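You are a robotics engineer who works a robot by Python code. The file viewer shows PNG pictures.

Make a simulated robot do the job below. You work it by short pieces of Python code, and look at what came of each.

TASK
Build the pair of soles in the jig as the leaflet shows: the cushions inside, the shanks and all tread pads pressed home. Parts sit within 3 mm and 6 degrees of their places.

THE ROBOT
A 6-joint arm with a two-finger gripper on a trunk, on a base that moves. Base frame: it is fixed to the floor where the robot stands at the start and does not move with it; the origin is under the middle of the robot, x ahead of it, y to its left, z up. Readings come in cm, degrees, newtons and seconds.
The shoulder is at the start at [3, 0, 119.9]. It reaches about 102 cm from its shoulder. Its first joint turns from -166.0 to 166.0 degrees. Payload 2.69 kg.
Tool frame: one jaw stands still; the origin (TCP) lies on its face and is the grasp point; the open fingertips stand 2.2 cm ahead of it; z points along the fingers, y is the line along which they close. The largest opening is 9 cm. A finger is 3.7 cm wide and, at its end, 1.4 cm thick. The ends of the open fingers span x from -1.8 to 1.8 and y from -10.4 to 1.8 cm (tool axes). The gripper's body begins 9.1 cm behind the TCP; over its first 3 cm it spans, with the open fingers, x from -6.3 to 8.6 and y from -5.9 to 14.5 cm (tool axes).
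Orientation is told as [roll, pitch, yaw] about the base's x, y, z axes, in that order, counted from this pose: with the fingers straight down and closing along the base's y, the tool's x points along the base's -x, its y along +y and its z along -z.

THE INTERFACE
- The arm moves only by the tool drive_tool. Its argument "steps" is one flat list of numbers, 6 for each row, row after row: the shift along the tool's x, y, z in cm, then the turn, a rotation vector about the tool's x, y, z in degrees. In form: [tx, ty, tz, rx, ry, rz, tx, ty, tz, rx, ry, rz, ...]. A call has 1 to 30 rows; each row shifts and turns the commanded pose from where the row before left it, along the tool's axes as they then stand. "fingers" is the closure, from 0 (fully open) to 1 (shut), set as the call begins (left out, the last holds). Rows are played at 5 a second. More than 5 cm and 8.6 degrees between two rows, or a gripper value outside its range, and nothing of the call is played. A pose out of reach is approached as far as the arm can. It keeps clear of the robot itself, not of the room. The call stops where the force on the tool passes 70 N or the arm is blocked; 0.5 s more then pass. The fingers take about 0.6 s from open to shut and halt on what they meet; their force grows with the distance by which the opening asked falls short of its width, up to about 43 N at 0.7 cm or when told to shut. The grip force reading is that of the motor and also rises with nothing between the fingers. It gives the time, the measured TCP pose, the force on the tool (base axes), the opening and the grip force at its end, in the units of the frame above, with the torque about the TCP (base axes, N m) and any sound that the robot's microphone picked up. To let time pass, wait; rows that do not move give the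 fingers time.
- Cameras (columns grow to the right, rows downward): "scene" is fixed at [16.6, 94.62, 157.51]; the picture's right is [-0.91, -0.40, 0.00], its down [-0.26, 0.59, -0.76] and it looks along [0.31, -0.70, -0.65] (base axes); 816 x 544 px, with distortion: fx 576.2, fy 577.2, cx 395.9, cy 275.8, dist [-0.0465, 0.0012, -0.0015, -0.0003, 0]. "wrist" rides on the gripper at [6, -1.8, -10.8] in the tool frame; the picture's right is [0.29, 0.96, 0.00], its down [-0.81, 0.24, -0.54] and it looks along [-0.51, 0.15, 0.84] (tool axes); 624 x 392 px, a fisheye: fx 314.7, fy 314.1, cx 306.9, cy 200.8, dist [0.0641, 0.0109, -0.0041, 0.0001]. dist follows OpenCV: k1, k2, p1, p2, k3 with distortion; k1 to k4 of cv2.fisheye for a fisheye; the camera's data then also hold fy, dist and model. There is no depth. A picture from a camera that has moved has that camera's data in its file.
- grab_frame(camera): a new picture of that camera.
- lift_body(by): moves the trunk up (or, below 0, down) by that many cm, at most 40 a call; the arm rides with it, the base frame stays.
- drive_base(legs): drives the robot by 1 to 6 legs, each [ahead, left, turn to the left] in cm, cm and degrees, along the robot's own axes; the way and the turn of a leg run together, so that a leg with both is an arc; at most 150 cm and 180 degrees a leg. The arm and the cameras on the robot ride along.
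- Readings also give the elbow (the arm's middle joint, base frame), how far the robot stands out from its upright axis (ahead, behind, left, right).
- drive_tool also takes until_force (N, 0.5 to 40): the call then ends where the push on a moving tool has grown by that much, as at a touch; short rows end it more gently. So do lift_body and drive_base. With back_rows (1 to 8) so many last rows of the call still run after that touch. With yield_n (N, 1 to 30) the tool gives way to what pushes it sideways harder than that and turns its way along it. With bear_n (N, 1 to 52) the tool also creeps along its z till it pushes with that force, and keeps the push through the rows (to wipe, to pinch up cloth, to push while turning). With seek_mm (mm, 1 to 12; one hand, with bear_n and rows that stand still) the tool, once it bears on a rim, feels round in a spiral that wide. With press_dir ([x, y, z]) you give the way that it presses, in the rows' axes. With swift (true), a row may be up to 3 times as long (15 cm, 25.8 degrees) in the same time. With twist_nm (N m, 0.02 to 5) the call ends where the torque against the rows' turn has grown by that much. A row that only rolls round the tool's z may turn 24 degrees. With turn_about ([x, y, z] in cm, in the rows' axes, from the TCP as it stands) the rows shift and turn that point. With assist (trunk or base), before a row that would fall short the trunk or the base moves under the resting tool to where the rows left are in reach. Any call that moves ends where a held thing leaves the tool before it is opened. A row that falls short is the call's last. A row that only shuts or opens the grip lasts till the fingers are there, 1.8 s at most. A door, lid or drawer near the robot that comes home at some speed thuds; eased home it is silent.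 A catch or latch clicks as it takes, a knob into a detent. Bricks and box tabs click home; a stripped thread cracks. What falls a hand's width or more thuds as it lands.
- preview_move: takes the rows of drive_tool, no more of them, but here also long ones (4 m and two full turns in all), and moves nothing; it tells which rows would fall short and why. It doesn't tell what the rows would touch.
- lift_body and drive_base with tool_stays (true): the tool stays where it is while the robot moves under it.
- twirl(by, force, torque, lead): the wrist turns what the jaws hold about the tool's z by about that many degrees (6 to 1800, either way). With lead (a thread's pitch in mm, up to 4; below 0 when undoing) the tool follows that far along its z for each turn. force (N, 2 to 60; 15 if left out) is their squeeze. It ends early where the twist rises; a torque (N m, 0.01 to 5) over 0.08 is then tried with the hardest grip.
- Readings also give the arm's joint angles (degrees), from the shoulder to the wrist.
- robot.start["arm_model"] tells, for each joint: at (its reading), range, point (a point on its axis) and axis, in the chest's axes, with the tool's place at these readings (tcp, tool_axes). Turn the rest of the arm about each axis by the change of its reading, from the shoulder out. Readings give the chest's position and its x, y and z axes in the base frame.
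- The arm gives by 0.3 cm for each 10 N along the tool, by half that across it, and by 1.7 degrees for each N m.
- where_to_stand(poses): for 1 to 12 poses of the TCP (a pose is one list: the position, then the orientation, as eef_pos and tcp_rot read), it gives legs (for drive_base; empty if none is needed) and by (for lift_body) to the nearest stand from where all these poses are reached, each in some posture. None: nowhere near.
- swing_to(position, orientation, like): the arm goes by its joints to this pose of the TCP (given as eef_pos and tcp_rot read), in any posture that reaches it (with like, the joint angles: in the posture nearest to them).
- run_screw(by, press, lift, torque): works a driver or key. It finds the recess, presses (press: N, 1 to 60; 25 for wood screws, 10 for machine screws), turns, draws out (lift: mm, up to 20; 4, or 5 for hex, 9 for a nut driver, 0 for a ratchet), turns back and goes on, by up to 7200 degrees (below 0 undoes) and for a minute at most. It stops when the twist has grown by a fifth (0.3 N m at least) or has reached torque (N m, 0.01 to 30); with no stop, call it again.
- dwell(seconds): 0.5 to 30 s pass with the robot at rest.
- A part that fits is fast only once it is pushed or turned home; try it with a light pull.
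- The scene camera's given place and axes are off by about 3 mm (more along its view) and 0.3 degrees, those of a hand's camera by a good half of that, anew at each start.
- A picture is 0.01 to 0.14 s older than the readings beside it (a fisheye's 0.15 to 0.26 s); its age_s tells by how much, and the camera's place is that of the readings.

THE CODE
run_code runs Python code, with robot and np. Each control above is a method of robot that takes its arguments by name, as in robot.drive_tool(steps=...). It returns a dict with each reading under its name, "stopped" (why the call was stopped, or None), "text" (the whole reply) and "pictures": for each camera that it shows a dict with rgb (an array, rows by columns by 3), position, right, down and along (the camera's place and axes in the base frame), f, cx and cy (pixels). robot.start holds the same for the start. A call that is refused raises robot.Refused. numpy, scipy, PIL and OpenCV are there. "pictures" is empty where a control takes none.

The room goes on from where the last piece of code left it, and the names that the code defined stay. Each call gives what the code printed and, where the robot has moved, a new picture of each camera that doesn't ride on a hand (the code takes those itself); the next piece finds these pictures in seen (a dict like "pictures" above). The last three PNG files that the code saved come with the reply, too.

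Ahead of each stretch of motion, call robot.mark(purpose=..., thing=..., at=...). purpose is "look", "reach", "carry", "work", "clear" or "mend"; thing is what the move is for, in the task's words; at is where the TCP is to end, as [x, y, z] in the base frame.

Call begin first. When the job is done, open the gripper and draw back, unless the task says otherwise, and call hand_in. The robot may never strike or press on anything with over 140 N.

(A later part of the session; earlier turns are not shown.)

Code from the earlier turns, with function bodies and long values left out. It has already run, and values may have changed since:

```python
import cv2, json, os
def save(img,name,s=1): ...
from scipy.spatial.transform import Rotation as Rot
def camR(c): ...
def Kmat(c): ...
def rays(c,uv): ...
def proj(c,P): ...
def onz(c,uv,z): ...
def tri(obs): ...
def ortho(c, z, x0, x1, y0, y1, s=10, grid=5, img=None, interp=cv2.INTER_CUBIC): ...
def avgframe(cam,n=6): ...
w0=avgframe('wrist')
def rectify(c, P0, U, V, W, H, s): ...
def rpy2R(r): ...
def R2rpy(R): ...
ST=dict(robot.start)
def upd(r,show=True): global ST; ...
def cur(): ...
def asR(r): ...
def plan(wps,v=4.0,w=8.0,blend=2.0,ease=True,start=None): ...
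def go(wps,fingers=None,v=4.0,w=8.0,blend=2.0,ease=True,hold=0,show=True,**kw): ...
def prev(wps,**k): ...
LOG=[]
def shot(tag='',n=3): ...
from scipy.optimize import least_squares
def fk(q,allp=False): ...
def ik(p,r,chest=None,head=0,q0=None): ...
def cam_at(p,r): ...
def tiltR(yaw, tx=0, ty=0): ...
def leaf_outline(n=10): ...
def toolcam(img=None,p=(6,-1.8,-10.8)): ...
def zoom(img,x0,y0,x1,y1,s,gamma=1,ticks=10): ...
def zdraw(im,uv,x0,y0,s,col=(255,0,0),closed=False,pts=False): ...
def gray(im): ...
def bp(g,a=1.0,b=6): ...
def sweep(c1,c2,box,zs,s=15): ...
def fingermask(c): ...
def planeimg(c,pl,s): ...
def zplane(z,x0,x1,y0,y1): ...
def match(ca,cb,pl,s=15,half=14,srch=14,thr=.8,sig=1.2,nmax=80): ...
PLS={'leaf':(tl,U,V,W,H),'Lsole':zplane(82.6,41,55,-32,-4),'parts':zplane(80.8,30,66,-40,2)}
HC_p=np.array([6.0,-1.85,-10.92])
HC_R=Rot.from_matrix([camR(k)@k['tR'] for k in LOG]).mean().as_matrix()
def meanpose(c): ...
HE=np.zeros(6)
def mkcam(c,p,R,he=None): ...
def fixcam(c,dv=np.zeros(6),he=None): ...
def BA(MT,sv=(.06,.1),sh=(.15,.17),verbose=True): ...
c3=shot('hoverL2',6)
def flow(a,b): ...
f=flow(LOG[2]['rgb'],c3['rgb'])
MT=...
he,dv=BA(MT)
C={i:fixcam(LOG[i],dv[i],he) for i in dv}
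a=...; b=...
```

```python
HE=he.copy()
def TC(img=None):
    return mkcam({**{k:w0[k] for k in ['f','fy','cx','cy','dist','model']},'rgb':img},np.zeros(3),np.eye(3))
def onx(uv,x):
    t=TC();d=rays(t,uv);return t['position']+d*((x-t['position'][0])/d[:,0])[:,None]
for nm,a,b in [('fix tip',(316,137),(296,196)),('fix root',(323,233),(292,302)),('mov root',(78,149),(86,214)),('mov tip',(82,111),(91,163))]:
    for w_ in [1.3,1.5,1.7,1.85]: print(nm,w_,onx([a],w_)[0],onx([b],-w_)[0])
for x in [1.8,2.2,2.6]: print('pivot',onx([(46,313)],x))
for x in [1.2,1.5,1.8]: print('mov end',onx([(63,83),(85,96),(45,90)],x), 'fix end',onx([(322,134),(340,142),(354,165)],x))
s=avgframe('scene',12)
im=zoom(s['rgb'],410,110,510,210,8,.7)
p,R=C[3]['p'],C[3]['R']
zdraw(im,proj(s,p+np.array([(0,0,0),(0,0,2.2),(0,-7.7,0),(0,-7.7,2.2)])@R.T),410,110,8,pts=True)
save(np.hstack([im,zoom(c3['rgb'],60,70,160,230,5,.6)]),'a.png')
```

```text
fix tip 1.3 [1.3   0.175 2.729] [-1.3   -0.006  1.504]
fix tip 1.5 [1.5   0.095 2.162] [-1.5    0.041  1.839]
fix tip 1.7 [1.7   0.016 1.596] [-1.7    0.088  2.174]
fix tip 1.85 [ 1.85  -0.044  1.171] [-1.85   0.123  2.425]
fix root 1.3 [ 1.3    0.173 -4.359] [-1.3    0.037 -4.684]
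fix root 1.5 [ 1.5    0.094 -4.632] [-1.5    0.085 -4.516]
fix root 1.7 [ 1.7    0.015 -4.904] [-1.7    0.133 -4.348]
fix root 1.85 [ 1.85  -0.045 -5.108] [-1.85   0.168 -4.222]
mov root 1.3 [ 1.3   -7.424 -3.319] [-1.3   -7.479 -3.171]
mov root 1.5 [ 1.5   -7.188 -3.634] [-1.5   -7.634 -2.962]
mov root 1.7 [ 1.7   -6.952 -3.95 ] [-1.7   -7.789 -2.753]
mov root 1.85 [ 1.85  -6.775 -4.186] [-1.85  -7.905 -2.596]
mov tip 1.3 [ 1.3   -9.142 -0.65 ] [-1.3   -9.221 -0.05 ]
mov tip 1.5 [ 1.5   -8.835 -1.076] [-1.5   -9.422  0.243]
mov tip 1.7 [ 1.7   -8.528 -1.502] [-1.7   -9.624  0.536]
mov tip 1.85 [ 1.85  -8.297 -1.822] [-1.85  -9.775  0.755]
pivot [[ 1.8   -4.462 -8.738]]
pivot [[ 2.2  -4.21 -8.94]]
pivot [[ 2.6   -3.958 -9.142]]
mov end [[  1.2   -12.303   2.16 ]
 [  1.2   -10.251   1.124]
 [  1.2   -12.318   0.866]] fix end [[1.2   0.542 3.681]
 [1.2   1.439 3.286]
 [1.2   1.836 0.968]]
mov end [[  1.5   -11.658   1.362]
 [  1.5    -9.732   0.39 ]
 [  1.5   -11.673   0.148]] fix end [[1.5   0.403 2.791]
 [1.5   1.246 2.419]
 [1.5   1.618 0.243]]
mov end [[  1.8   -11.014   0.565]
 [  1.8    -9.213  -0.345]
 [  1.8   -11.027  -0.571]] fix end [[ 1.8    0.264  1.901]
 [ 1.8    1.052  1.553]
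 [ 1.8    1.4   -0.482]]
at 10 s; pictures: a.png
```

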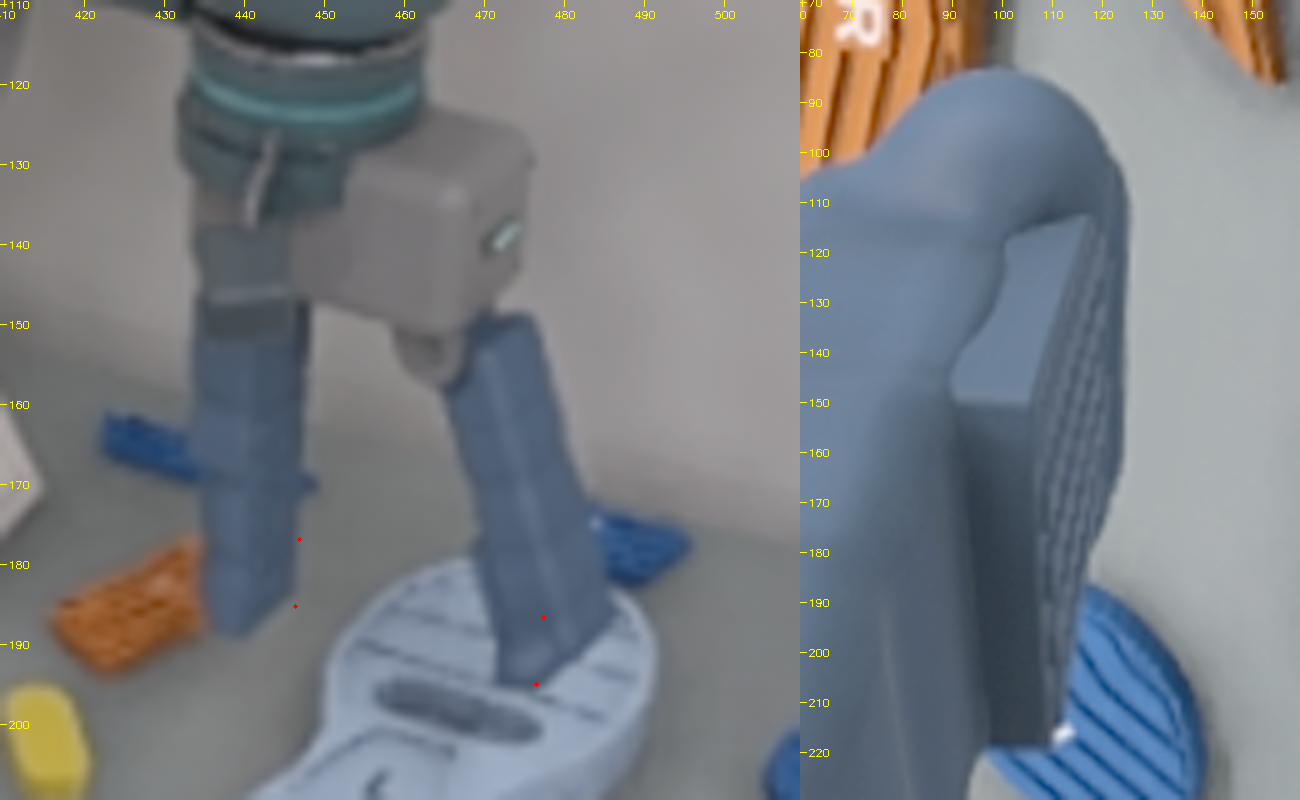

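```python
def shot(tag='',n=8):
    c=avgframe('wrist',n); c['tp'],c['tR']=cur(); c['open']=ST['opening']; c['tag']=tag; c['id']=len(LOG); LOG.append(c); return fixcam(c)
EST=[C[3]['p'],C[3]['R']]
def cur(): return np.array(ST['eef_pos'],float),rpy2R(ST['tcp_rot'])
go([((52.1,-16.0,87),-98.3),((52.05,-16.05,83.4),-98.3)],fingers=0.22,v=2.5,hold=2)
c=shot('atL')
print(c['p'],R2rpy(c['R']))
save(c['rgb'],'a.png',2)
s=avgframe('scene',12)
im=zoom(s['rgb'],410,140,510,240,8,.7)
p,R=c['p'],c['R']
zdraw(im,proj(s,p+np.array([(0,0,0),(0,0,2.2),(0,-7,0),(0,-7,2.2)])@R.T),410,140,8,pts=True)
save(im,'b.png')
```

```text
t 12.0 pos [52.02, -16.19, 83.48] rot [0.0, 0.0, -98.3] F [0.0, -0.6, -0.3] M [-0.01, 0.01, 0.03] open 7.0 grip 0.0 stopped None
    ['mean force: [0.04, -0.09, 0.16]', "joints allow a turn about the tool's z of: [90.0, -250.0]"]
[ 51.981 -16.098  83.501] [ -0.121  -0.001 -98.239]
at 12 s; pictures: scene, a.png, b.png
```

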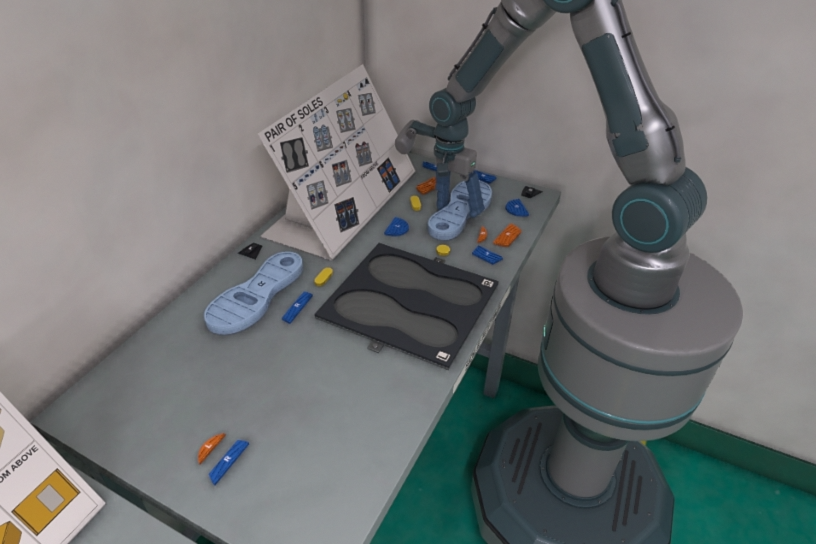

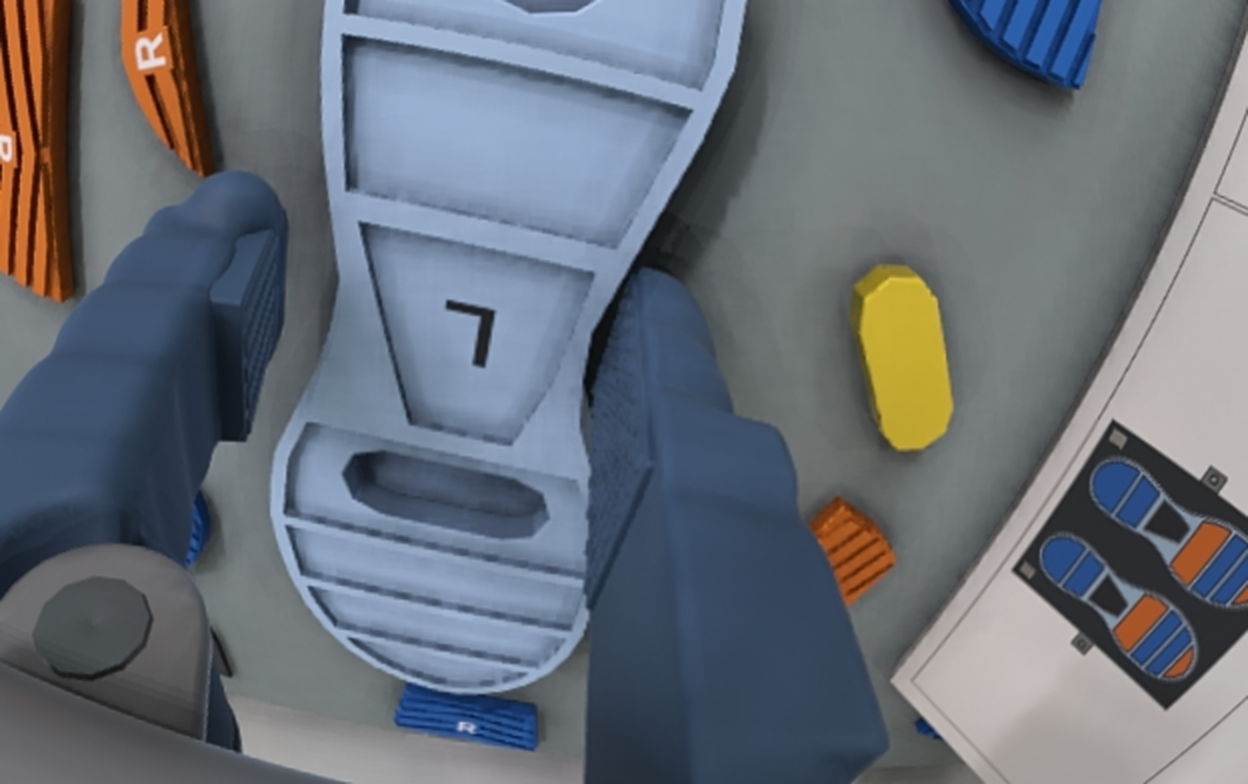

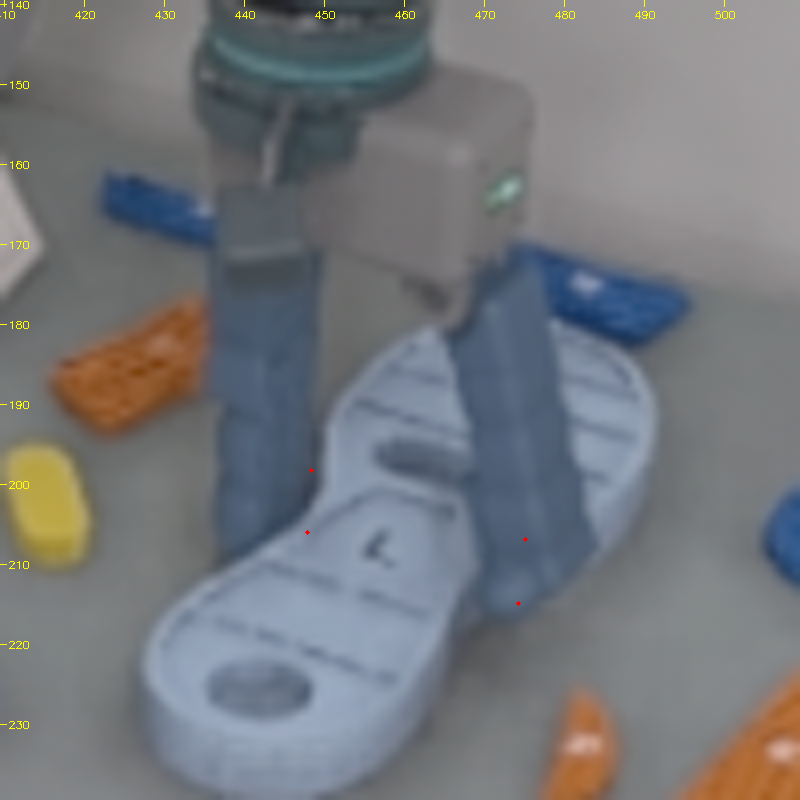

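```python
for i,j in [(0,4),(3,4)]:
    for k in ['leaf','Lsole','parts']:
        m=match(LOG[i],LOG[j],PLS[k],s=20 if i else 15);print(i,j,k,len(m));MT+=[(i,j,k,a,b) for a,b in m]
he,dv=BA(MT)
C={i:fixcam(LOG[i],dv[i],he) for i in dv}
for i,j,k,a,b in MT:
    if k=='Lsole':print(i,j,k,tri([(C[i],a),(C[j],b)]))
save(np.hstack([zoom(LOG[i]['rgb'],x,75,x+70,230,6,.6) for i,x in [(0,30),(3,65),(4,85)]]),'a.png')
```

```text
0 4 leaf 9
0 4 Lsole 4
0 4 parts 4
3 4 leaf 21
3 4 Lsole 15
3 4 parts 27
he [-0.007  0.072 -0.    -0.008  0.16  -0.044] sd [0.114 0.086 0.15  0.133 0.097 0.158] cost 21.29286845926425 n 103
0 start [-0.004  0.006 -0.025 -0.016  0.036  0.085]
3 hoverL2 [ 0.047  0.026  0.066  0.014 -0.     0.183]
4 atL [-0.042 -0.033 -0.041  0.004 -0.016 -0.256]
0 3 Lsole (array([ 50.461, -21.928,  82.13 ]), [0.02, 0.02])
0 3 Lsole (array([ 50.89 , -28.142,  82.466]), [0.0, 0.0])
0 3 Lsole (array([ 50.527, -20.769,  82.108]), [0.0, 0.0])
0 3 Lsole (array([ 49.985, -29.088,  82.458]), [0.02, 0.02])
0 3 Lsole (array([ 46.47 , -21.764,  82.105]), [0.03, 0.03])
0 4 Lsole (array([ 50.45 , -21.923,  82.138]), [0.02, 0.02])
0 4 Lsole (array([ 50.536, -20.768,  82.099]), [0.0, 0.0])
0 4 Lsole (array([ 49.969, -29.083,  82.475]), [0.01, 0.01])
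0 4 Lsole (array([ 46.46, -21.77,  82.12]), [0.02, 0.02])
3 4 Lsole (array([ 49.017, -15.82 ,  82.337]), [0.0, 0.0])
3 4 Lsole (array([ 46.407, -10.481,  82.537]), [0.0, 0.0])
3 4 Lsole (array([ 46.786, -14.13 ,  82.576]), [0.0, 0.0])
3 4 Lsole (array([ 52.462, -11.259,  82.192]), [0.0, 0.0])
3 4 Lsole (array([ 44.939, -27.806,  82.418]), [0.0, 0.0])
3 4 Lsole (array([ 49.057, -16.976,  82.247]), [0.0, 0.0])
3 4 Lsole (array([ 46.522, -13.085,  82.544]), [0.0, 0.0])
3 4 Lsole (array([ 45.936, -20.268,  82.14 ]), [0.0, 0.0])
3 4 Lsole (array([ 51.107, -28.221,  82.386]), [0.01, 0.01])
3 4 Lsole (array([ 52.557, -10.331,  82.265]), [0.0, 0.0])
3 4 Lsole (array([ 49.843, -18.775,  82.399]), [0.0, 0.0])
3 4 Lsole (array([ 45.854, -21.561,  82.193]), [0.0, 0.0])
3 4 Lsole (array([ 47.673, -18.571,  82.416]), [0.0, 0.0])
3 4 Lsole (array([ 50.607, -20.736,  82.179]), [0.0, 0.0])
3 4 Lsole (array([ 50.544, -22.042,  82.141]), [0.01, 0.01])
at 12 s; pictures: a.png
```

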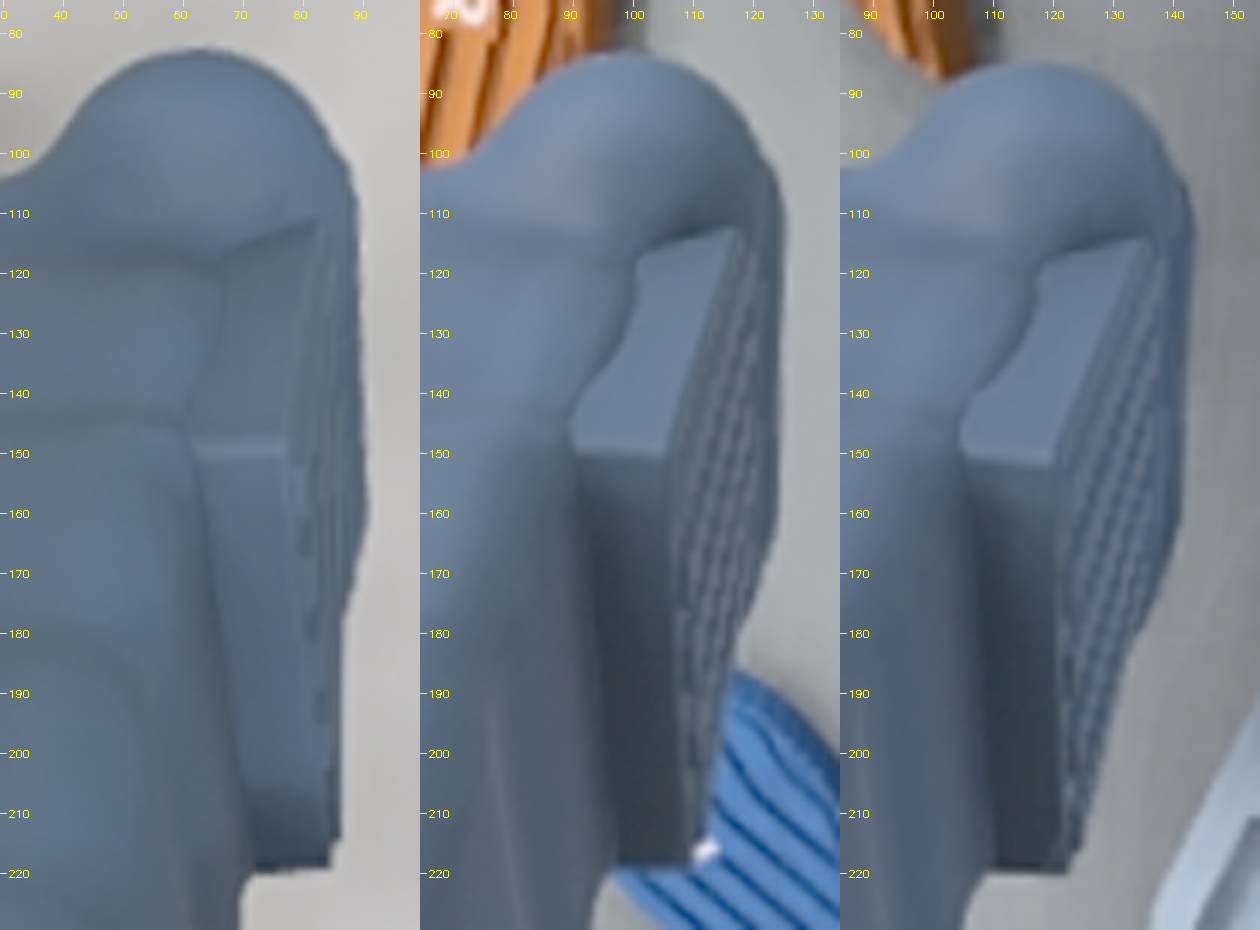

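```python
HE=he.copy()
JO={9.0:dict(nr=(77.3,149.0),fr=(84.6,218.6),nt=(82.3,110.8)),
    7.69:dict(nr=(105.5,150.0),fr=(110.5,218.7),nt=(117.2,112.0)),
    7.0:dict(nr=(119.7,151.5),fr=(122.7,219.6),nt=(135.3,113.8))}
def rotx(P,piv,th):
    P=np.atleast_2d(P).astype(float).copy();c_,s_=np.cos(np.radians(th)),np.sin(np.radians(th))
    y=P[:,1]-piv[0];z=P[:,2]-piv[1];P[:,1]=piv[0]+c_*y+s_*z;P[:,2]=piv[1]-s_*y+c_*z;return P
def fitjaw(JO):
    ks=list(JO);t=TC()
    def res(x):
        piv=x[:2];xp=x[2];w_=x[3];r=x[4:6];tp=x[6:8];th=np.r_[0,x[8:]]
        pts=dict(nr=(w_,*r),fr=(-w_,*r),nt=(w_,*tp))
        o=[proj(t,[(xp,*piv)])[0]-(46.3,313.3)]
        for k,a in zip(ks,th):
            for n,uv in JO[k].items(): o.append(proj(t,rotx(pts[n],piv,a))[0]-uv)
        return np.concatenate(o)
    s=least_squares(res,np.r_[-4.3,-8.9,2.2,1.4,-7.4,-3.3,-9.1,-.5,[(9-k)*6 for k in ks[1:]]])
    print(s.x,s.fun.round(1));print('sd',np.sqrt(np.diag(np.linalg.inv(s.jac.T@s.jac)))*.5)
    return s.x
jx=fitjaw(JO)
for th in [0,jx[8],jx[9],20,30,40,50,55]: print(round(th,1),rotx([(0,*jx[4:6]),(0,*jx[6:8])],jx[:2],th)[:,1:].ravel())
```

```text
[-4.703 -8.567  1.34   1.302 -7.329 -3.521 -9.001 -0.865  8.725 13.181] [ 0.  -0.  -0.   0.   0.1 -0.  -0.  -0.2  0.4  0.1 -0.8  0.   0.2  0.1  0.6 -0.1 -0.4  0.1 -0.2  0.1]
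sd [0.144 0.116 0.23  0.008 0.011 0.016 0.028 0.03  0.253 0.357]
0 [-7.329 -3.521 -9.001 -0.865]
8.7 [-6.534 -3.181 -7.782 -0.302]
13.2 [-6.11  -3.055 -7.131 -0.088]
20 [-5.445 -2.927 -6.107  0.14 ]
30 [-4.454 -2.884 -4.574  0.252]
40 [-3.471 -3.013 -3.044  0.095]
50 [-2.525 -3.312 -1.565 -0.324]
55 [-2.076 -3.521 -0.859 -0.629]
at 12 s; pictures: none, as the robot has not moved
```

```python
go([((51.9,-16.1,82.62),-98.3)],v=1.5,until_force=6)
def fing(f,n=3,show=True): return upd(robot.drive_tool(steps=[0.]*(6*n),fingers=float(f)),show)
fing(0.41,4)
c=shot('gripL')
print(c['p'],R2rpy(c['R']))
save(c['rgb'],'a.png',2)
s=avgframe('scene',12)
im=zoom(s['rgb'],410,140,510,240,8,.7)
save(im,'b.png')
for i,j,k,a,b in MT:
    if k=='parts' and i==3:print(tri([(C[i],a),(C[j],b)])[0])
```

```text
t 12.9 pos [51.99, -16.07, 82.66] rot [0.0, 0.0, -98.3] F [0.0, -0.2, 0.7] M [-0.02, -0.01, -0.01] open 7.0 grip 0.1 stopped None
    ["joints allow a turn about the tool's z of: [90.0, -250.0]"]
t 14.3 pos [51.98, -16.14, 82.68] rot [-0.1, -0.4, -98.2] F [-1.1, -0.8, 1.6] M [-0.12, 0.16, -0.02] open 5.92 grip 41.5 stopped None
    ['mean force: [-0.61, -0.22, 0.88]', "joints allow a turn about the tool's z of: [90.0, -250.0]"]
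[ 51.967 -16.119  82.649] [ -0.076  -0.296 -98.231]
[ 49.039 -15.842  82.237]
[ 46.391 -10.414  82.673]
[ 40.825 -11.191  81.185]
[ 40.599 -10.222  81.148]
[ 46.756 -14.053  82.622]
[ 52.445 -11.185  82.543]
[ 48.305 -35.431  81.194]
[ 49.043 -16.984  82.275]
[ 46.493 -13.091  82.668]
[ 45.921 -20.214  82.165]
[ 47.717 -35.082  81.166]
[ 48.934 -35.115  81.174]
[ 51.102 -27.93   82.417]
[ 52.609 -10.403  82.232]
[ 49.853 -18.784  82.448]
[60.068 -8.125 81.001]
[60.852 -8.211 81.008]
[ 45.804 -21.528  82.217]
[ 47.65  -18.606  82.451]
[ 45.627 -20.888  82.128]
[ 45.442 -35.733  81.124]
[ 60.336 -18.461  81.113]
[ 50.638 -20.724  82.144]
[ 51.211 -36.595  81.126]
[ 50.533 -21.975  82.219]
[ 57.863 -14.387  80.948]
[ 61.306 -17.862  81.136]
at 14 s; pictures: scene, a.png, b.png
```

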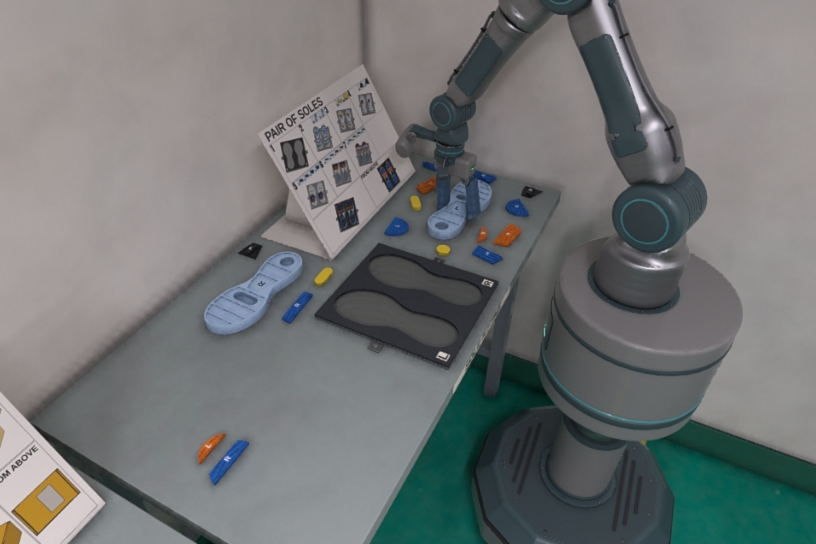

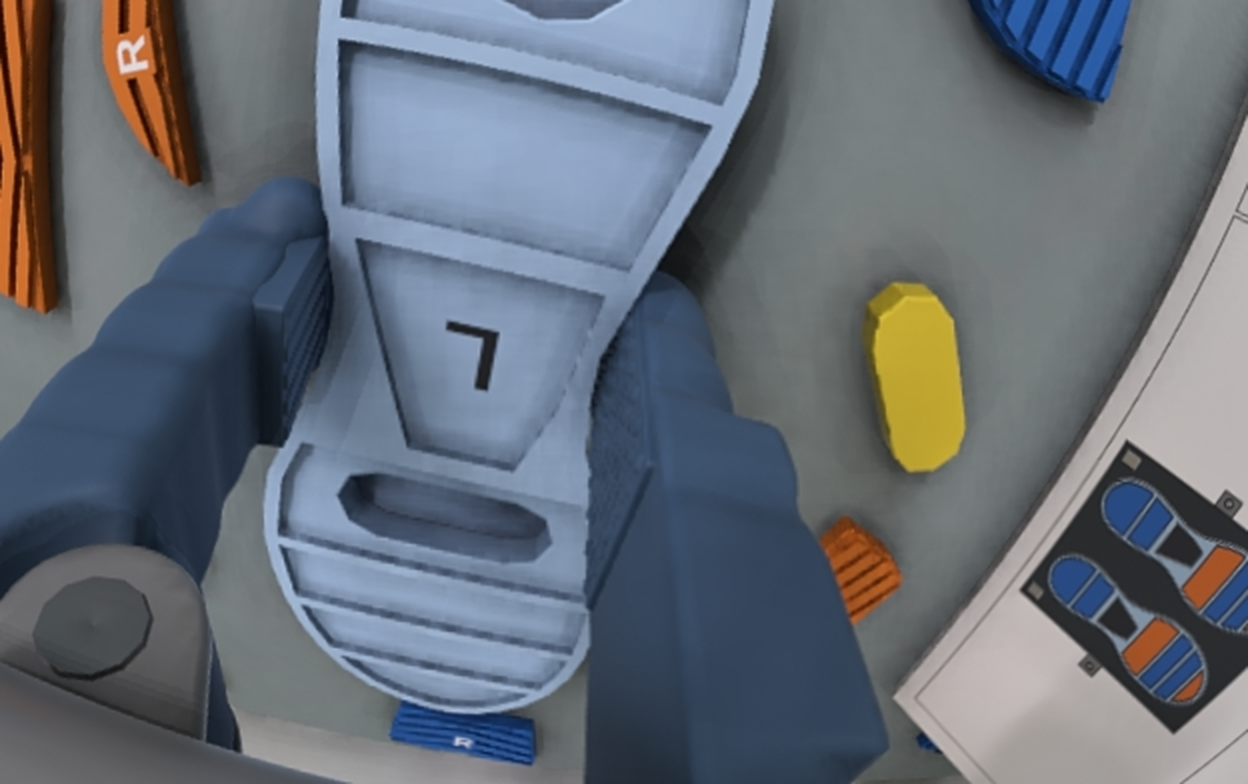

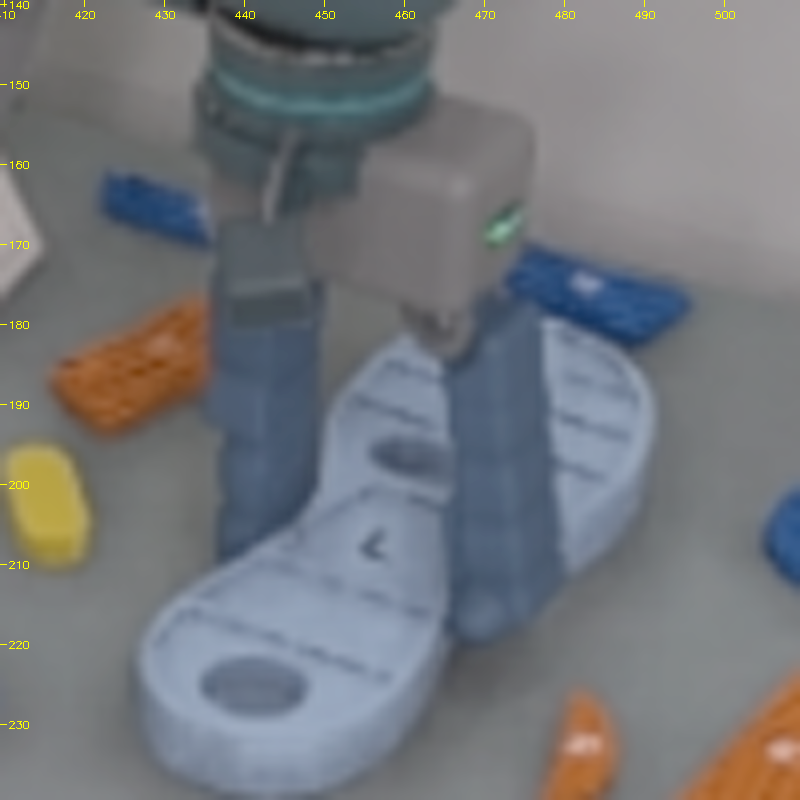

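```python
robot.mark(purpose='carry',thing='left midsole',at=[47,26.5,83])
wp=[((52,-16.1,88.5),-98.3),((44.5,15.5,90),-7)]
prev(wp)
go(wp,v=3.5,w=7,hold=3)
c=shot('carryL')
print(c['p'],R2rpy(c['R']))
save(c['rgb'],'a.png',2)
save(np.hstack([ortho(c,80.8,31,66,2,33,20),ortho(C[0],80.8,31,66,2,33,20)]),'b.png')
```

```text
15 every row is in reach
t 19.1 pos [44.39, 15.64, 90.09] rot [0.2, -0.3, -7.2] F [-0.1, 0.5, -1.1] M [0.03, 0.01, 0.02] open 5.92 grip 42.2 stopped None
    ['mean force: [-0.39, 0.23, -0.99]', "joints allow a turn about the tool's z of: [140.0, -200.0]"]
[44.384 15.638 90.066] [ 0.163 -0.284 -7.175]
at 19 s; pictures: scene, a.png, b.png
```

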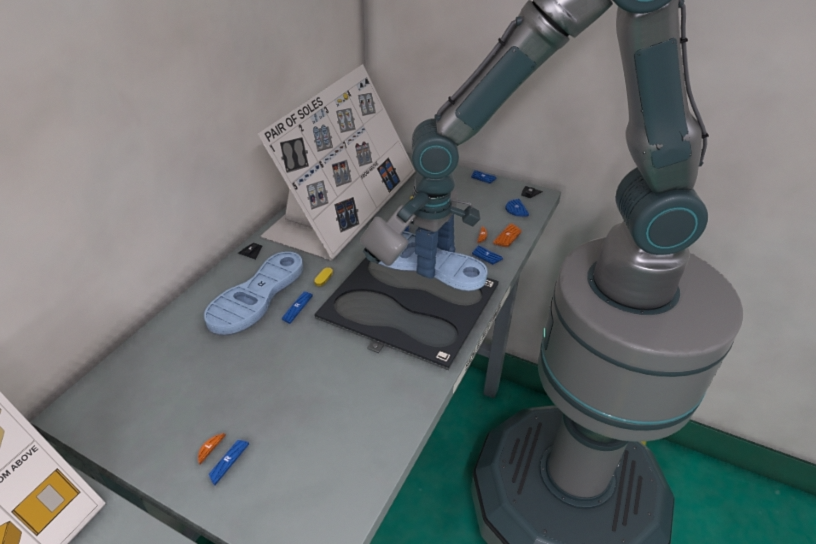

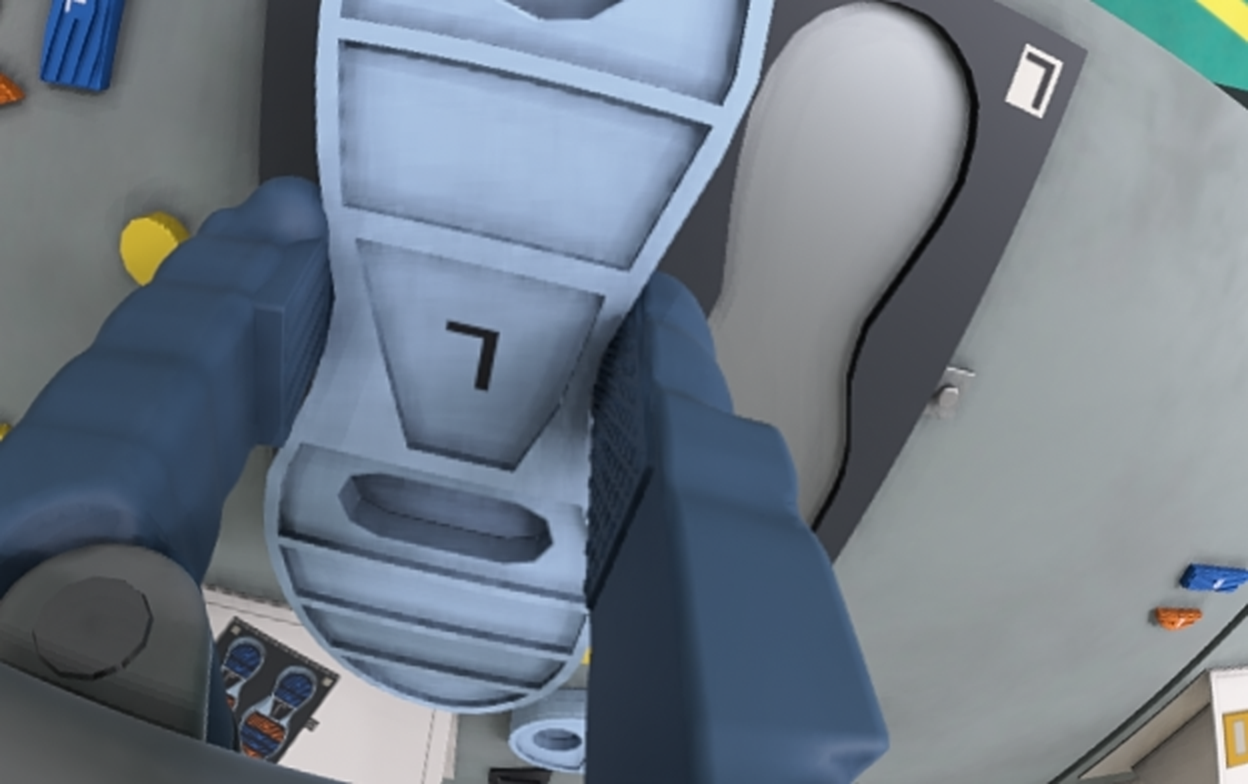

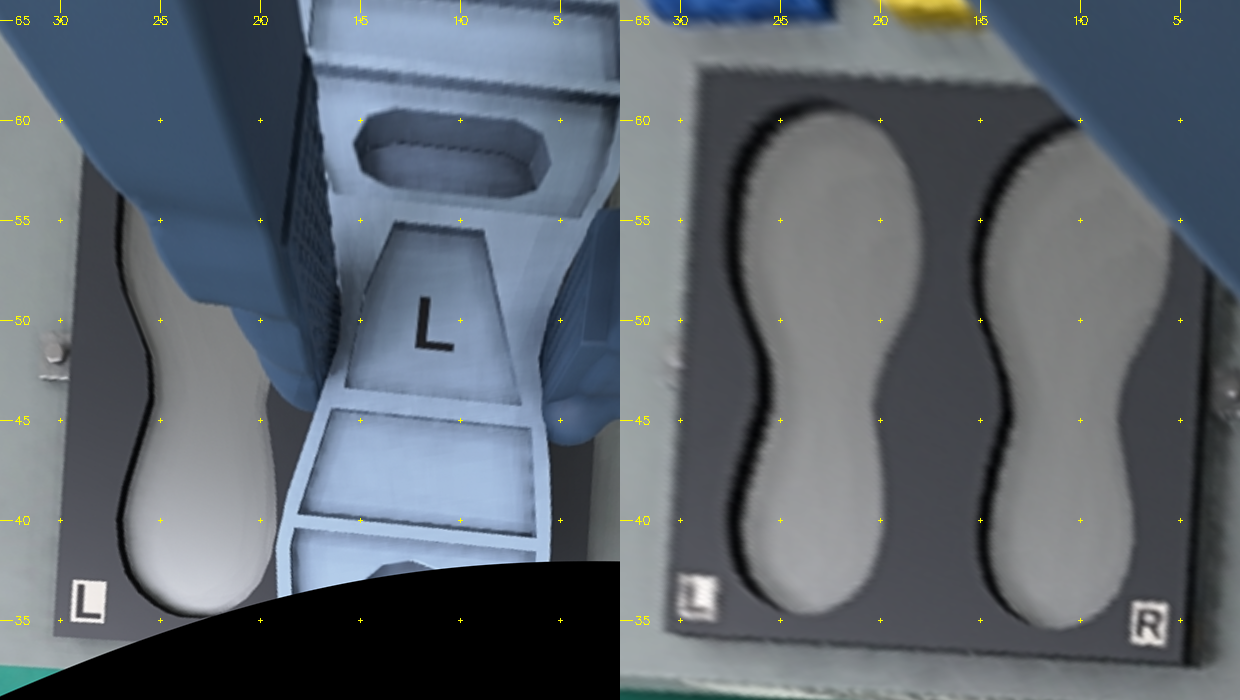

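```python
cL=c
print([ (k['id'] if 'id' in k else None,k['tag']) for k in LOG])
for k,l in enumerate(LOG): l['id']=k
w0['rgb']=LOG[0]['rgb']
save(np.hstack([zoom(LOG[0]['rgb'],555,215,595,260,14,1),zoom(cL['rgb'],490,5,555,70,9,1)[:585].repeat(1,0)][0:1]),'t.png')
a=zoom(LOG[0]['rgb'],555,215,595,260,14);b=zoom(cL['rgb'],485,0,555,70,9)
save(np.hstack([a,b]),'a.png')
save(np.hstack([np.hstack([ortho(k,z,32,42,22,33,28,grid=2) for k in (cL,C[0])]) for z in (81.0,)]),'b.png',2)
```

```text
[(None, 'start'), (None, 'leaflet'), (None, 'hoverL'), (None, 'hoverL2'), (4, 'atL'), (5, 'gripL'), (6, 'carryL')]
at 19 s; pictures: t.png, a.png, b.png
```

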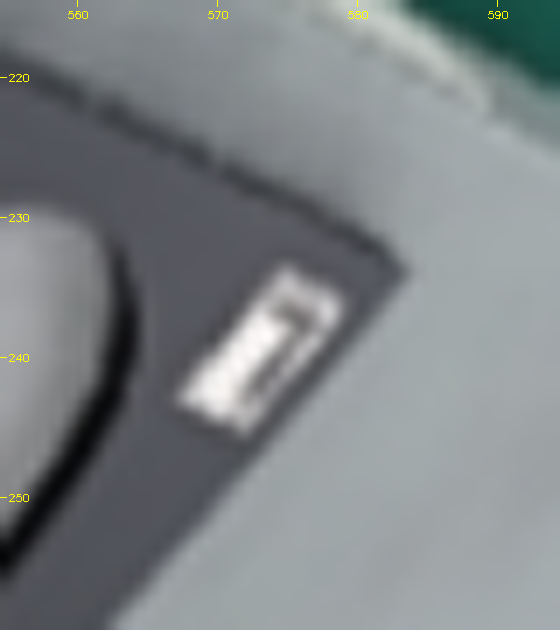

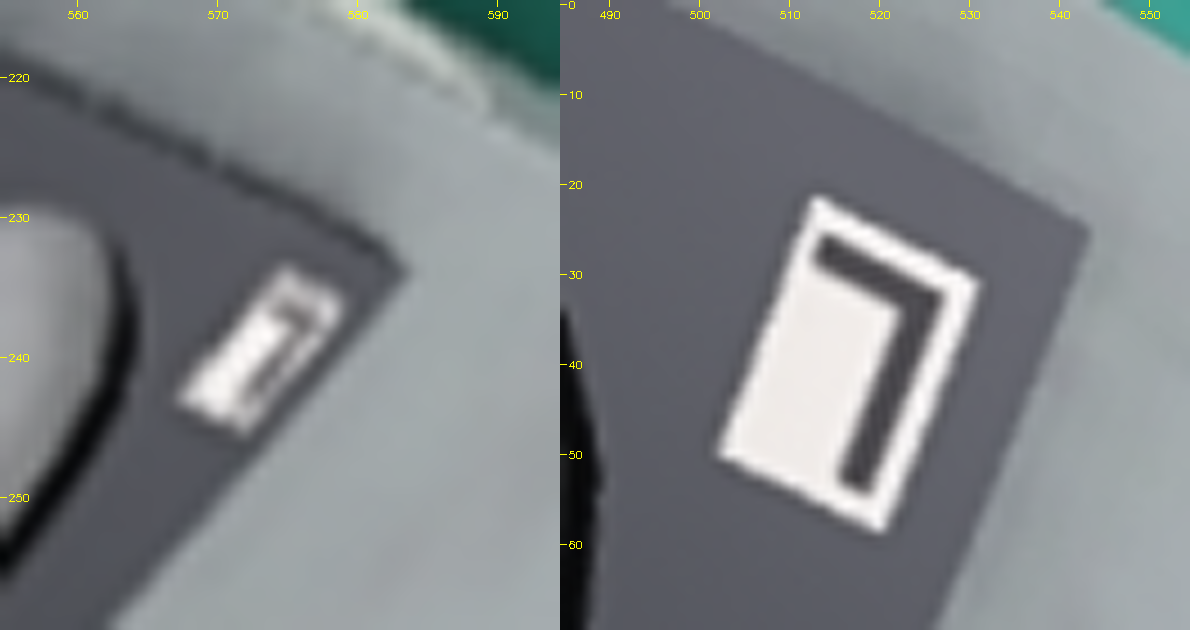

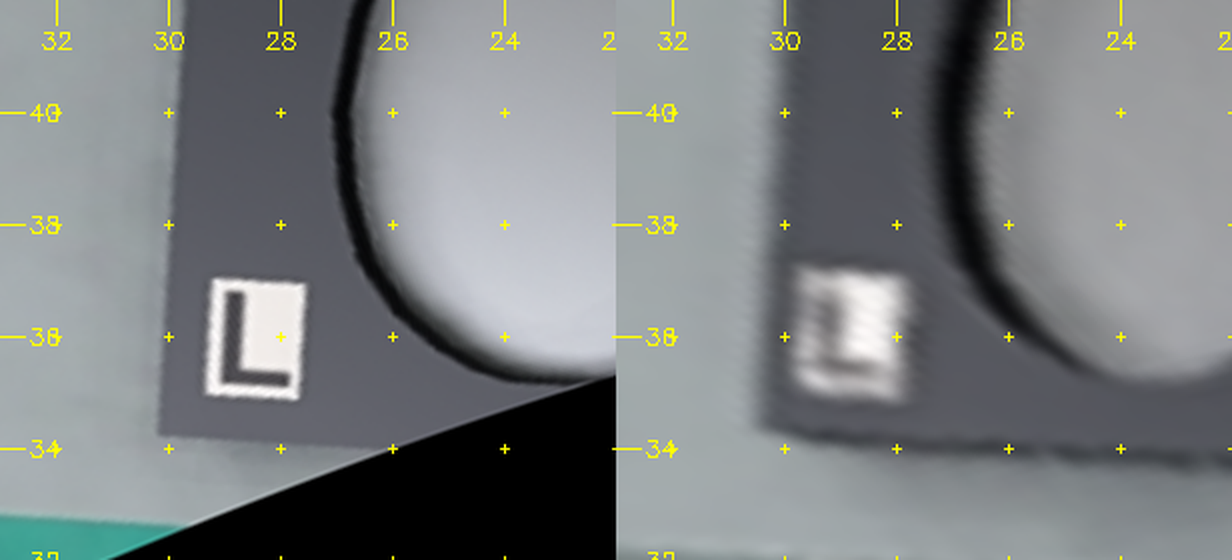

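```python
def orthoT(c,org,ang,u0,u1,v0,v1,s=40,z=None,R=None,img=None):
    # frame at org, u axis at yaw ang (up in picture), v to the left
    if R is None: R=Rot.from_euler('z',ang,degrees=True).as_matrix()
    us=u1-(np.arange(int(round((u1-u0)*s)))+.5)/s; vs=v1-(np.arange(int(round((v1-v0)*s)))+.5)/s
    A,B=np.meshgrid(us,vs,indexing='ij')
    P=np.array(org,float)+A[...,None]*R[:,0]+B[...,None]*R[:,1]
    uv=proj(c,P.reshape(-1,3)).reshape(A.shape+(2,)).astype(np.float32)
    return cv2.remap(c['rgb'] if img is None else img,uv[...,0],uv[...,1],cv2.INTER_CUBIC)
def ticks(o,u0,u1,v0,v1,s,step=1,cross=True):
    o=np.ascontiguousarray(o).copy()
    for u in np.arange(np.ceil(u0/step)*step,u1,step):
        r=int((u1-u)*s);cv2.line(o,(0,r),(6,r),(255,255,0),1);cv2.putText(o,'%g'%round(u,1),(8,r+4),0,.38,(255,255,0),1)
        if cross:
            for v in np.arange(np.ceil(v0/step)*step,v1,step): cv2.circle(o,(int((v1-v)*s),r),1,(255,255,0),-1)
    for v in np.arange(np.ceil(v0/step)*step,v1,step):
        k=int((v1-v)*s);cv2.line(o,(k,0),(k,6),(255,255,0),1);cv2.putText(o,'%g'%round(v,1),(k-6,18),0,.38,(255,255,0),1)
    return o
def drawT(o,pts,u1,v1,s,col=(255,0,0),closed=True,dots=False):
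    q=np.c_[(v1-np.array(pts)[:,1])*s-.5,(u1-np.array(pts)[:,0])*s-.5]
    if dots:
        for a in q: cv2.circle(o,(int(round(a[0])),int(round(a[1]))),1,col,-1)
    else: cv2.polylines(o,[np.round(q*16).astype(np.int32)],closed,col,1,cv2.LINE_AA,4)
ZT0=82.47
org0=np.array([49.0,-17.6,ZT0]);ang0=-94.8
box=(-13,13.5,-5.5,5.5)
save(np.hstack([ticks(orthoT(C[i],org0,ang0,*box,s=45),*box,45) for i in (3,4)]),'a.png')
```

```text
at 19 s; pictures: a.png
```

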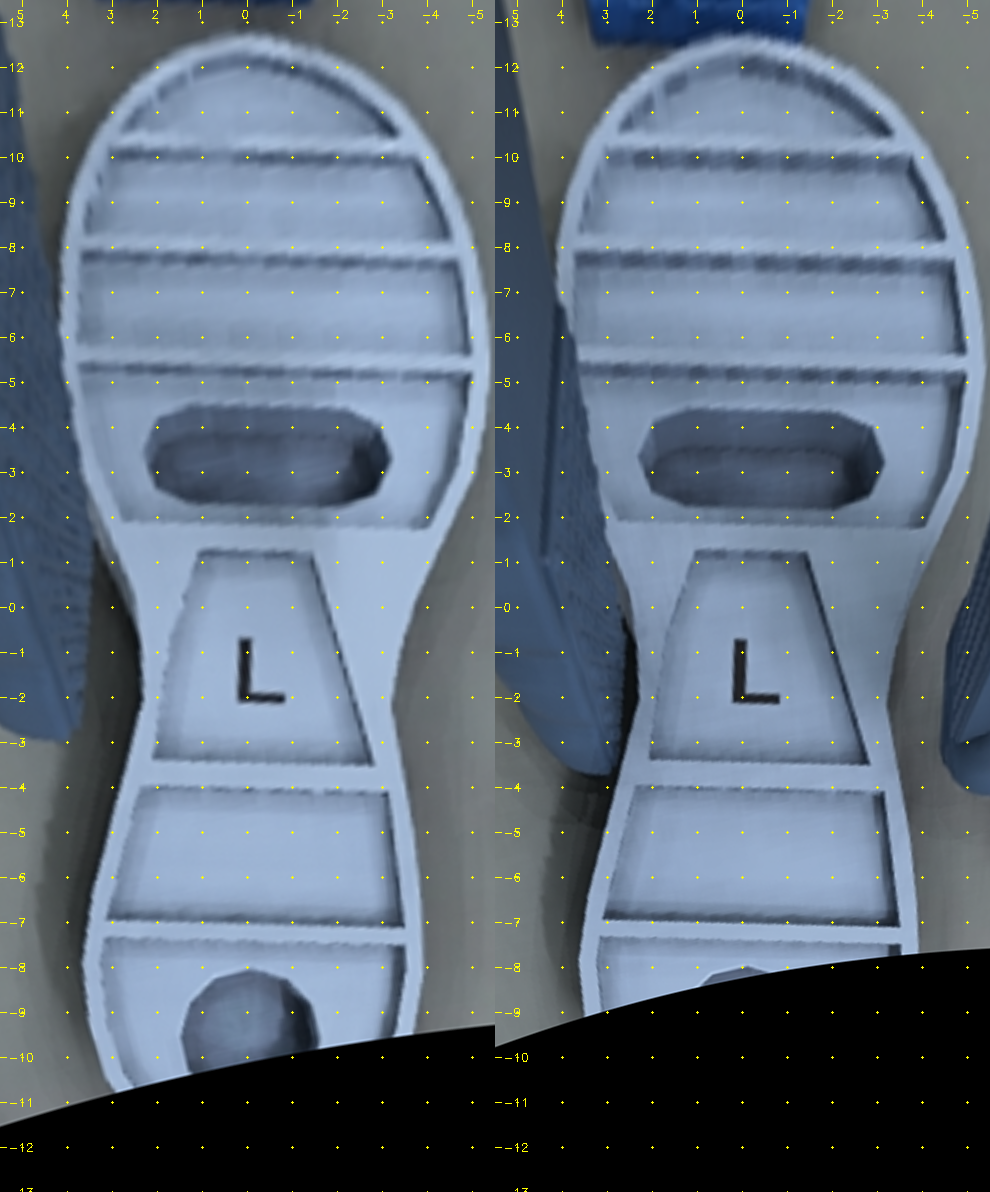

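```python
from scipy.ndimage import map_coordinates, gaussian_filter1d
from scipy.interpolate import splprep, splev
def Rz(a): return Rot.from_euler('z',a,degrees=True).as_matrix()
def R2(a): return Rz(a)[:2,:2]
def resample(poly,d=.2,closed=True):
    poly=np.array(poly,float)
    if closed: poly=np.vstack([poly,poly[:1]])
    P=[];N=[]
    for a,b in zip(poly[:-1],poly[1:]):
        L=np.linalg.norm(b-a)
        if L<1e-6: continue
        n=max(int(round(L/d)),1);t=(b-a)/L
        for k in range(n): P.append(a+(b-a)*(k+.5)/n);N.append([t[1],-t[0]])
    return np.array(P),np.array(N)   # normal is outward for ccw (u,v) polygons
def profiles(c,P3,N3,r,F,n=None):
    n=n or int(r/.02)*2+1;t=np.linspace(-r,r,n)
    uv=proj(c,(P3[:,None]+t[None,:,None]*N3[:,None]).reshape(-1,3))
    v=map_coordinates(F,[uv[:,1],uv[:,0]],order=1,cval=np.nan).reshape(len(P3),n)
    m=c.get('mask');m=(fingermask(c) if c['model']=='fisheye' else np.ones(F.shape,np.uint8)) if m is None else m
    ok=map_coordinates(m.astype(np.float32),[uv[:,1],uv[:,0]],order=0,cval=0).reshape(len(P3),n).min(1)>.5
    return t,v,ok&np.isfinite(v).all(1)
def edges(c,P3,N3,r,F,pol=-1,sig=.04):
    t,v,ok=profiles(c,P3,N3,r,F)
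    g=gaussian_filter1d(np.nan_to_num(v),sig/(t[1]-t[0]),axis=1,order=1,mode='nearest')/(t[1]-t[0])
    g=np.abs(g) if pol==0 else g*pol
    k=g.argmax(1);ok=ok&(k>0)&(k<len(t)-1);k=np.clip(k,1,len(t)-2);i=np.arange(len(k))
    den=g[i,k-1]-2*g[i,k]+g[i,k+1];d=np.where(den<0,.5*(g[i,k-1]-g[i,k+1])/np.minimum(den,-1e-9),0)
    return t[k]+d*(t[1]-t[0]),g[i,k],ok
def to3(P,N,org,R):
    return np.array(org)+P@R[:,:2].T, N@R[:,:2].T
raw=np.array([(12.7,0),(12.4,1.2),(11.6,2.2),(10.3,3.2),(9,3.8),(7.5,4.1),(5.5,4.1),(4,3.9),(2.5,3.45),(1,2.8),(0,2.5),(-1,2.33),(-2,2.33),(-3.5,2.65),(-5,3.05),(-6.5,3.45),(-8,3.65),(-9.5,3.5),(-10.7,3.0),(-11.6,2.1),(-12.2,1),(-12.35,-.1),(-12.2,-1.2),(-11.6,-2.3),(-10.6,-3.25),(-9.3,-3.75),(-8,-3.9),(-6,-3.75),(-4,-3.45),(-2.2,-3.2),(-1,-3.35),(.5,-3.8),(2,-4.45),(3.5,-5.05),(5.5,-5.38),(7.5,-5.2),(9,-4.7),(10.5,-3.9),(11.6,-2.8),(12.4,-1.4)])
ang1=-96.0
raw=raw@R2(ang0-ang1).T
P,N=resample(raw,.25)
blue=lambda im: im[...,2].astype(np.float32)
P3,N3=to3(P,N,org0,Rz(ang1))
cc=dict(C[3]);cc['mask']=np.ones((392,624),np.uint8)
d,g,ok=edges(cc,P3,N3,.25,blue(cc['rgb']))
d=np.where(ok,d,0);OUT=P+N*d[:,None];OUT=gaussian_filter1d(OUT,1,axis=0,mode='wrap');OUTok=ok
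o=orthoT(C[3],org0,ang1,*box,s=45);drawT(o,OUT,box[1],box[3],45)
SOLEIMG=orthoT(C[3],org0,ang1,*box,s=45)
# pocket fit: lower jig top is dark, floor is light
def normals(P):
    t=np.roll(P,-1,0)-np.roll(P,1,0);t/=np.linalg.norm(t,axis=1,keepdims=True);return np.c_[t[:,1],-t[:,0]]
ON=normals(OUT)
pose=np.array([47.7,23.0,-4.3])
ims=[ticks(o,*box,45)]
for k in (cL,C[0]):
    o=orthoT(k,[*pose[:2],81.2],pose[2],*box,s=45);drawT(o,OUT,box[1],box[3],45);ims.append(ticks(o,*box,45))
save(np.hstack(ims),'a.png')
```

```text
at 19 s; pictures: a.png
```

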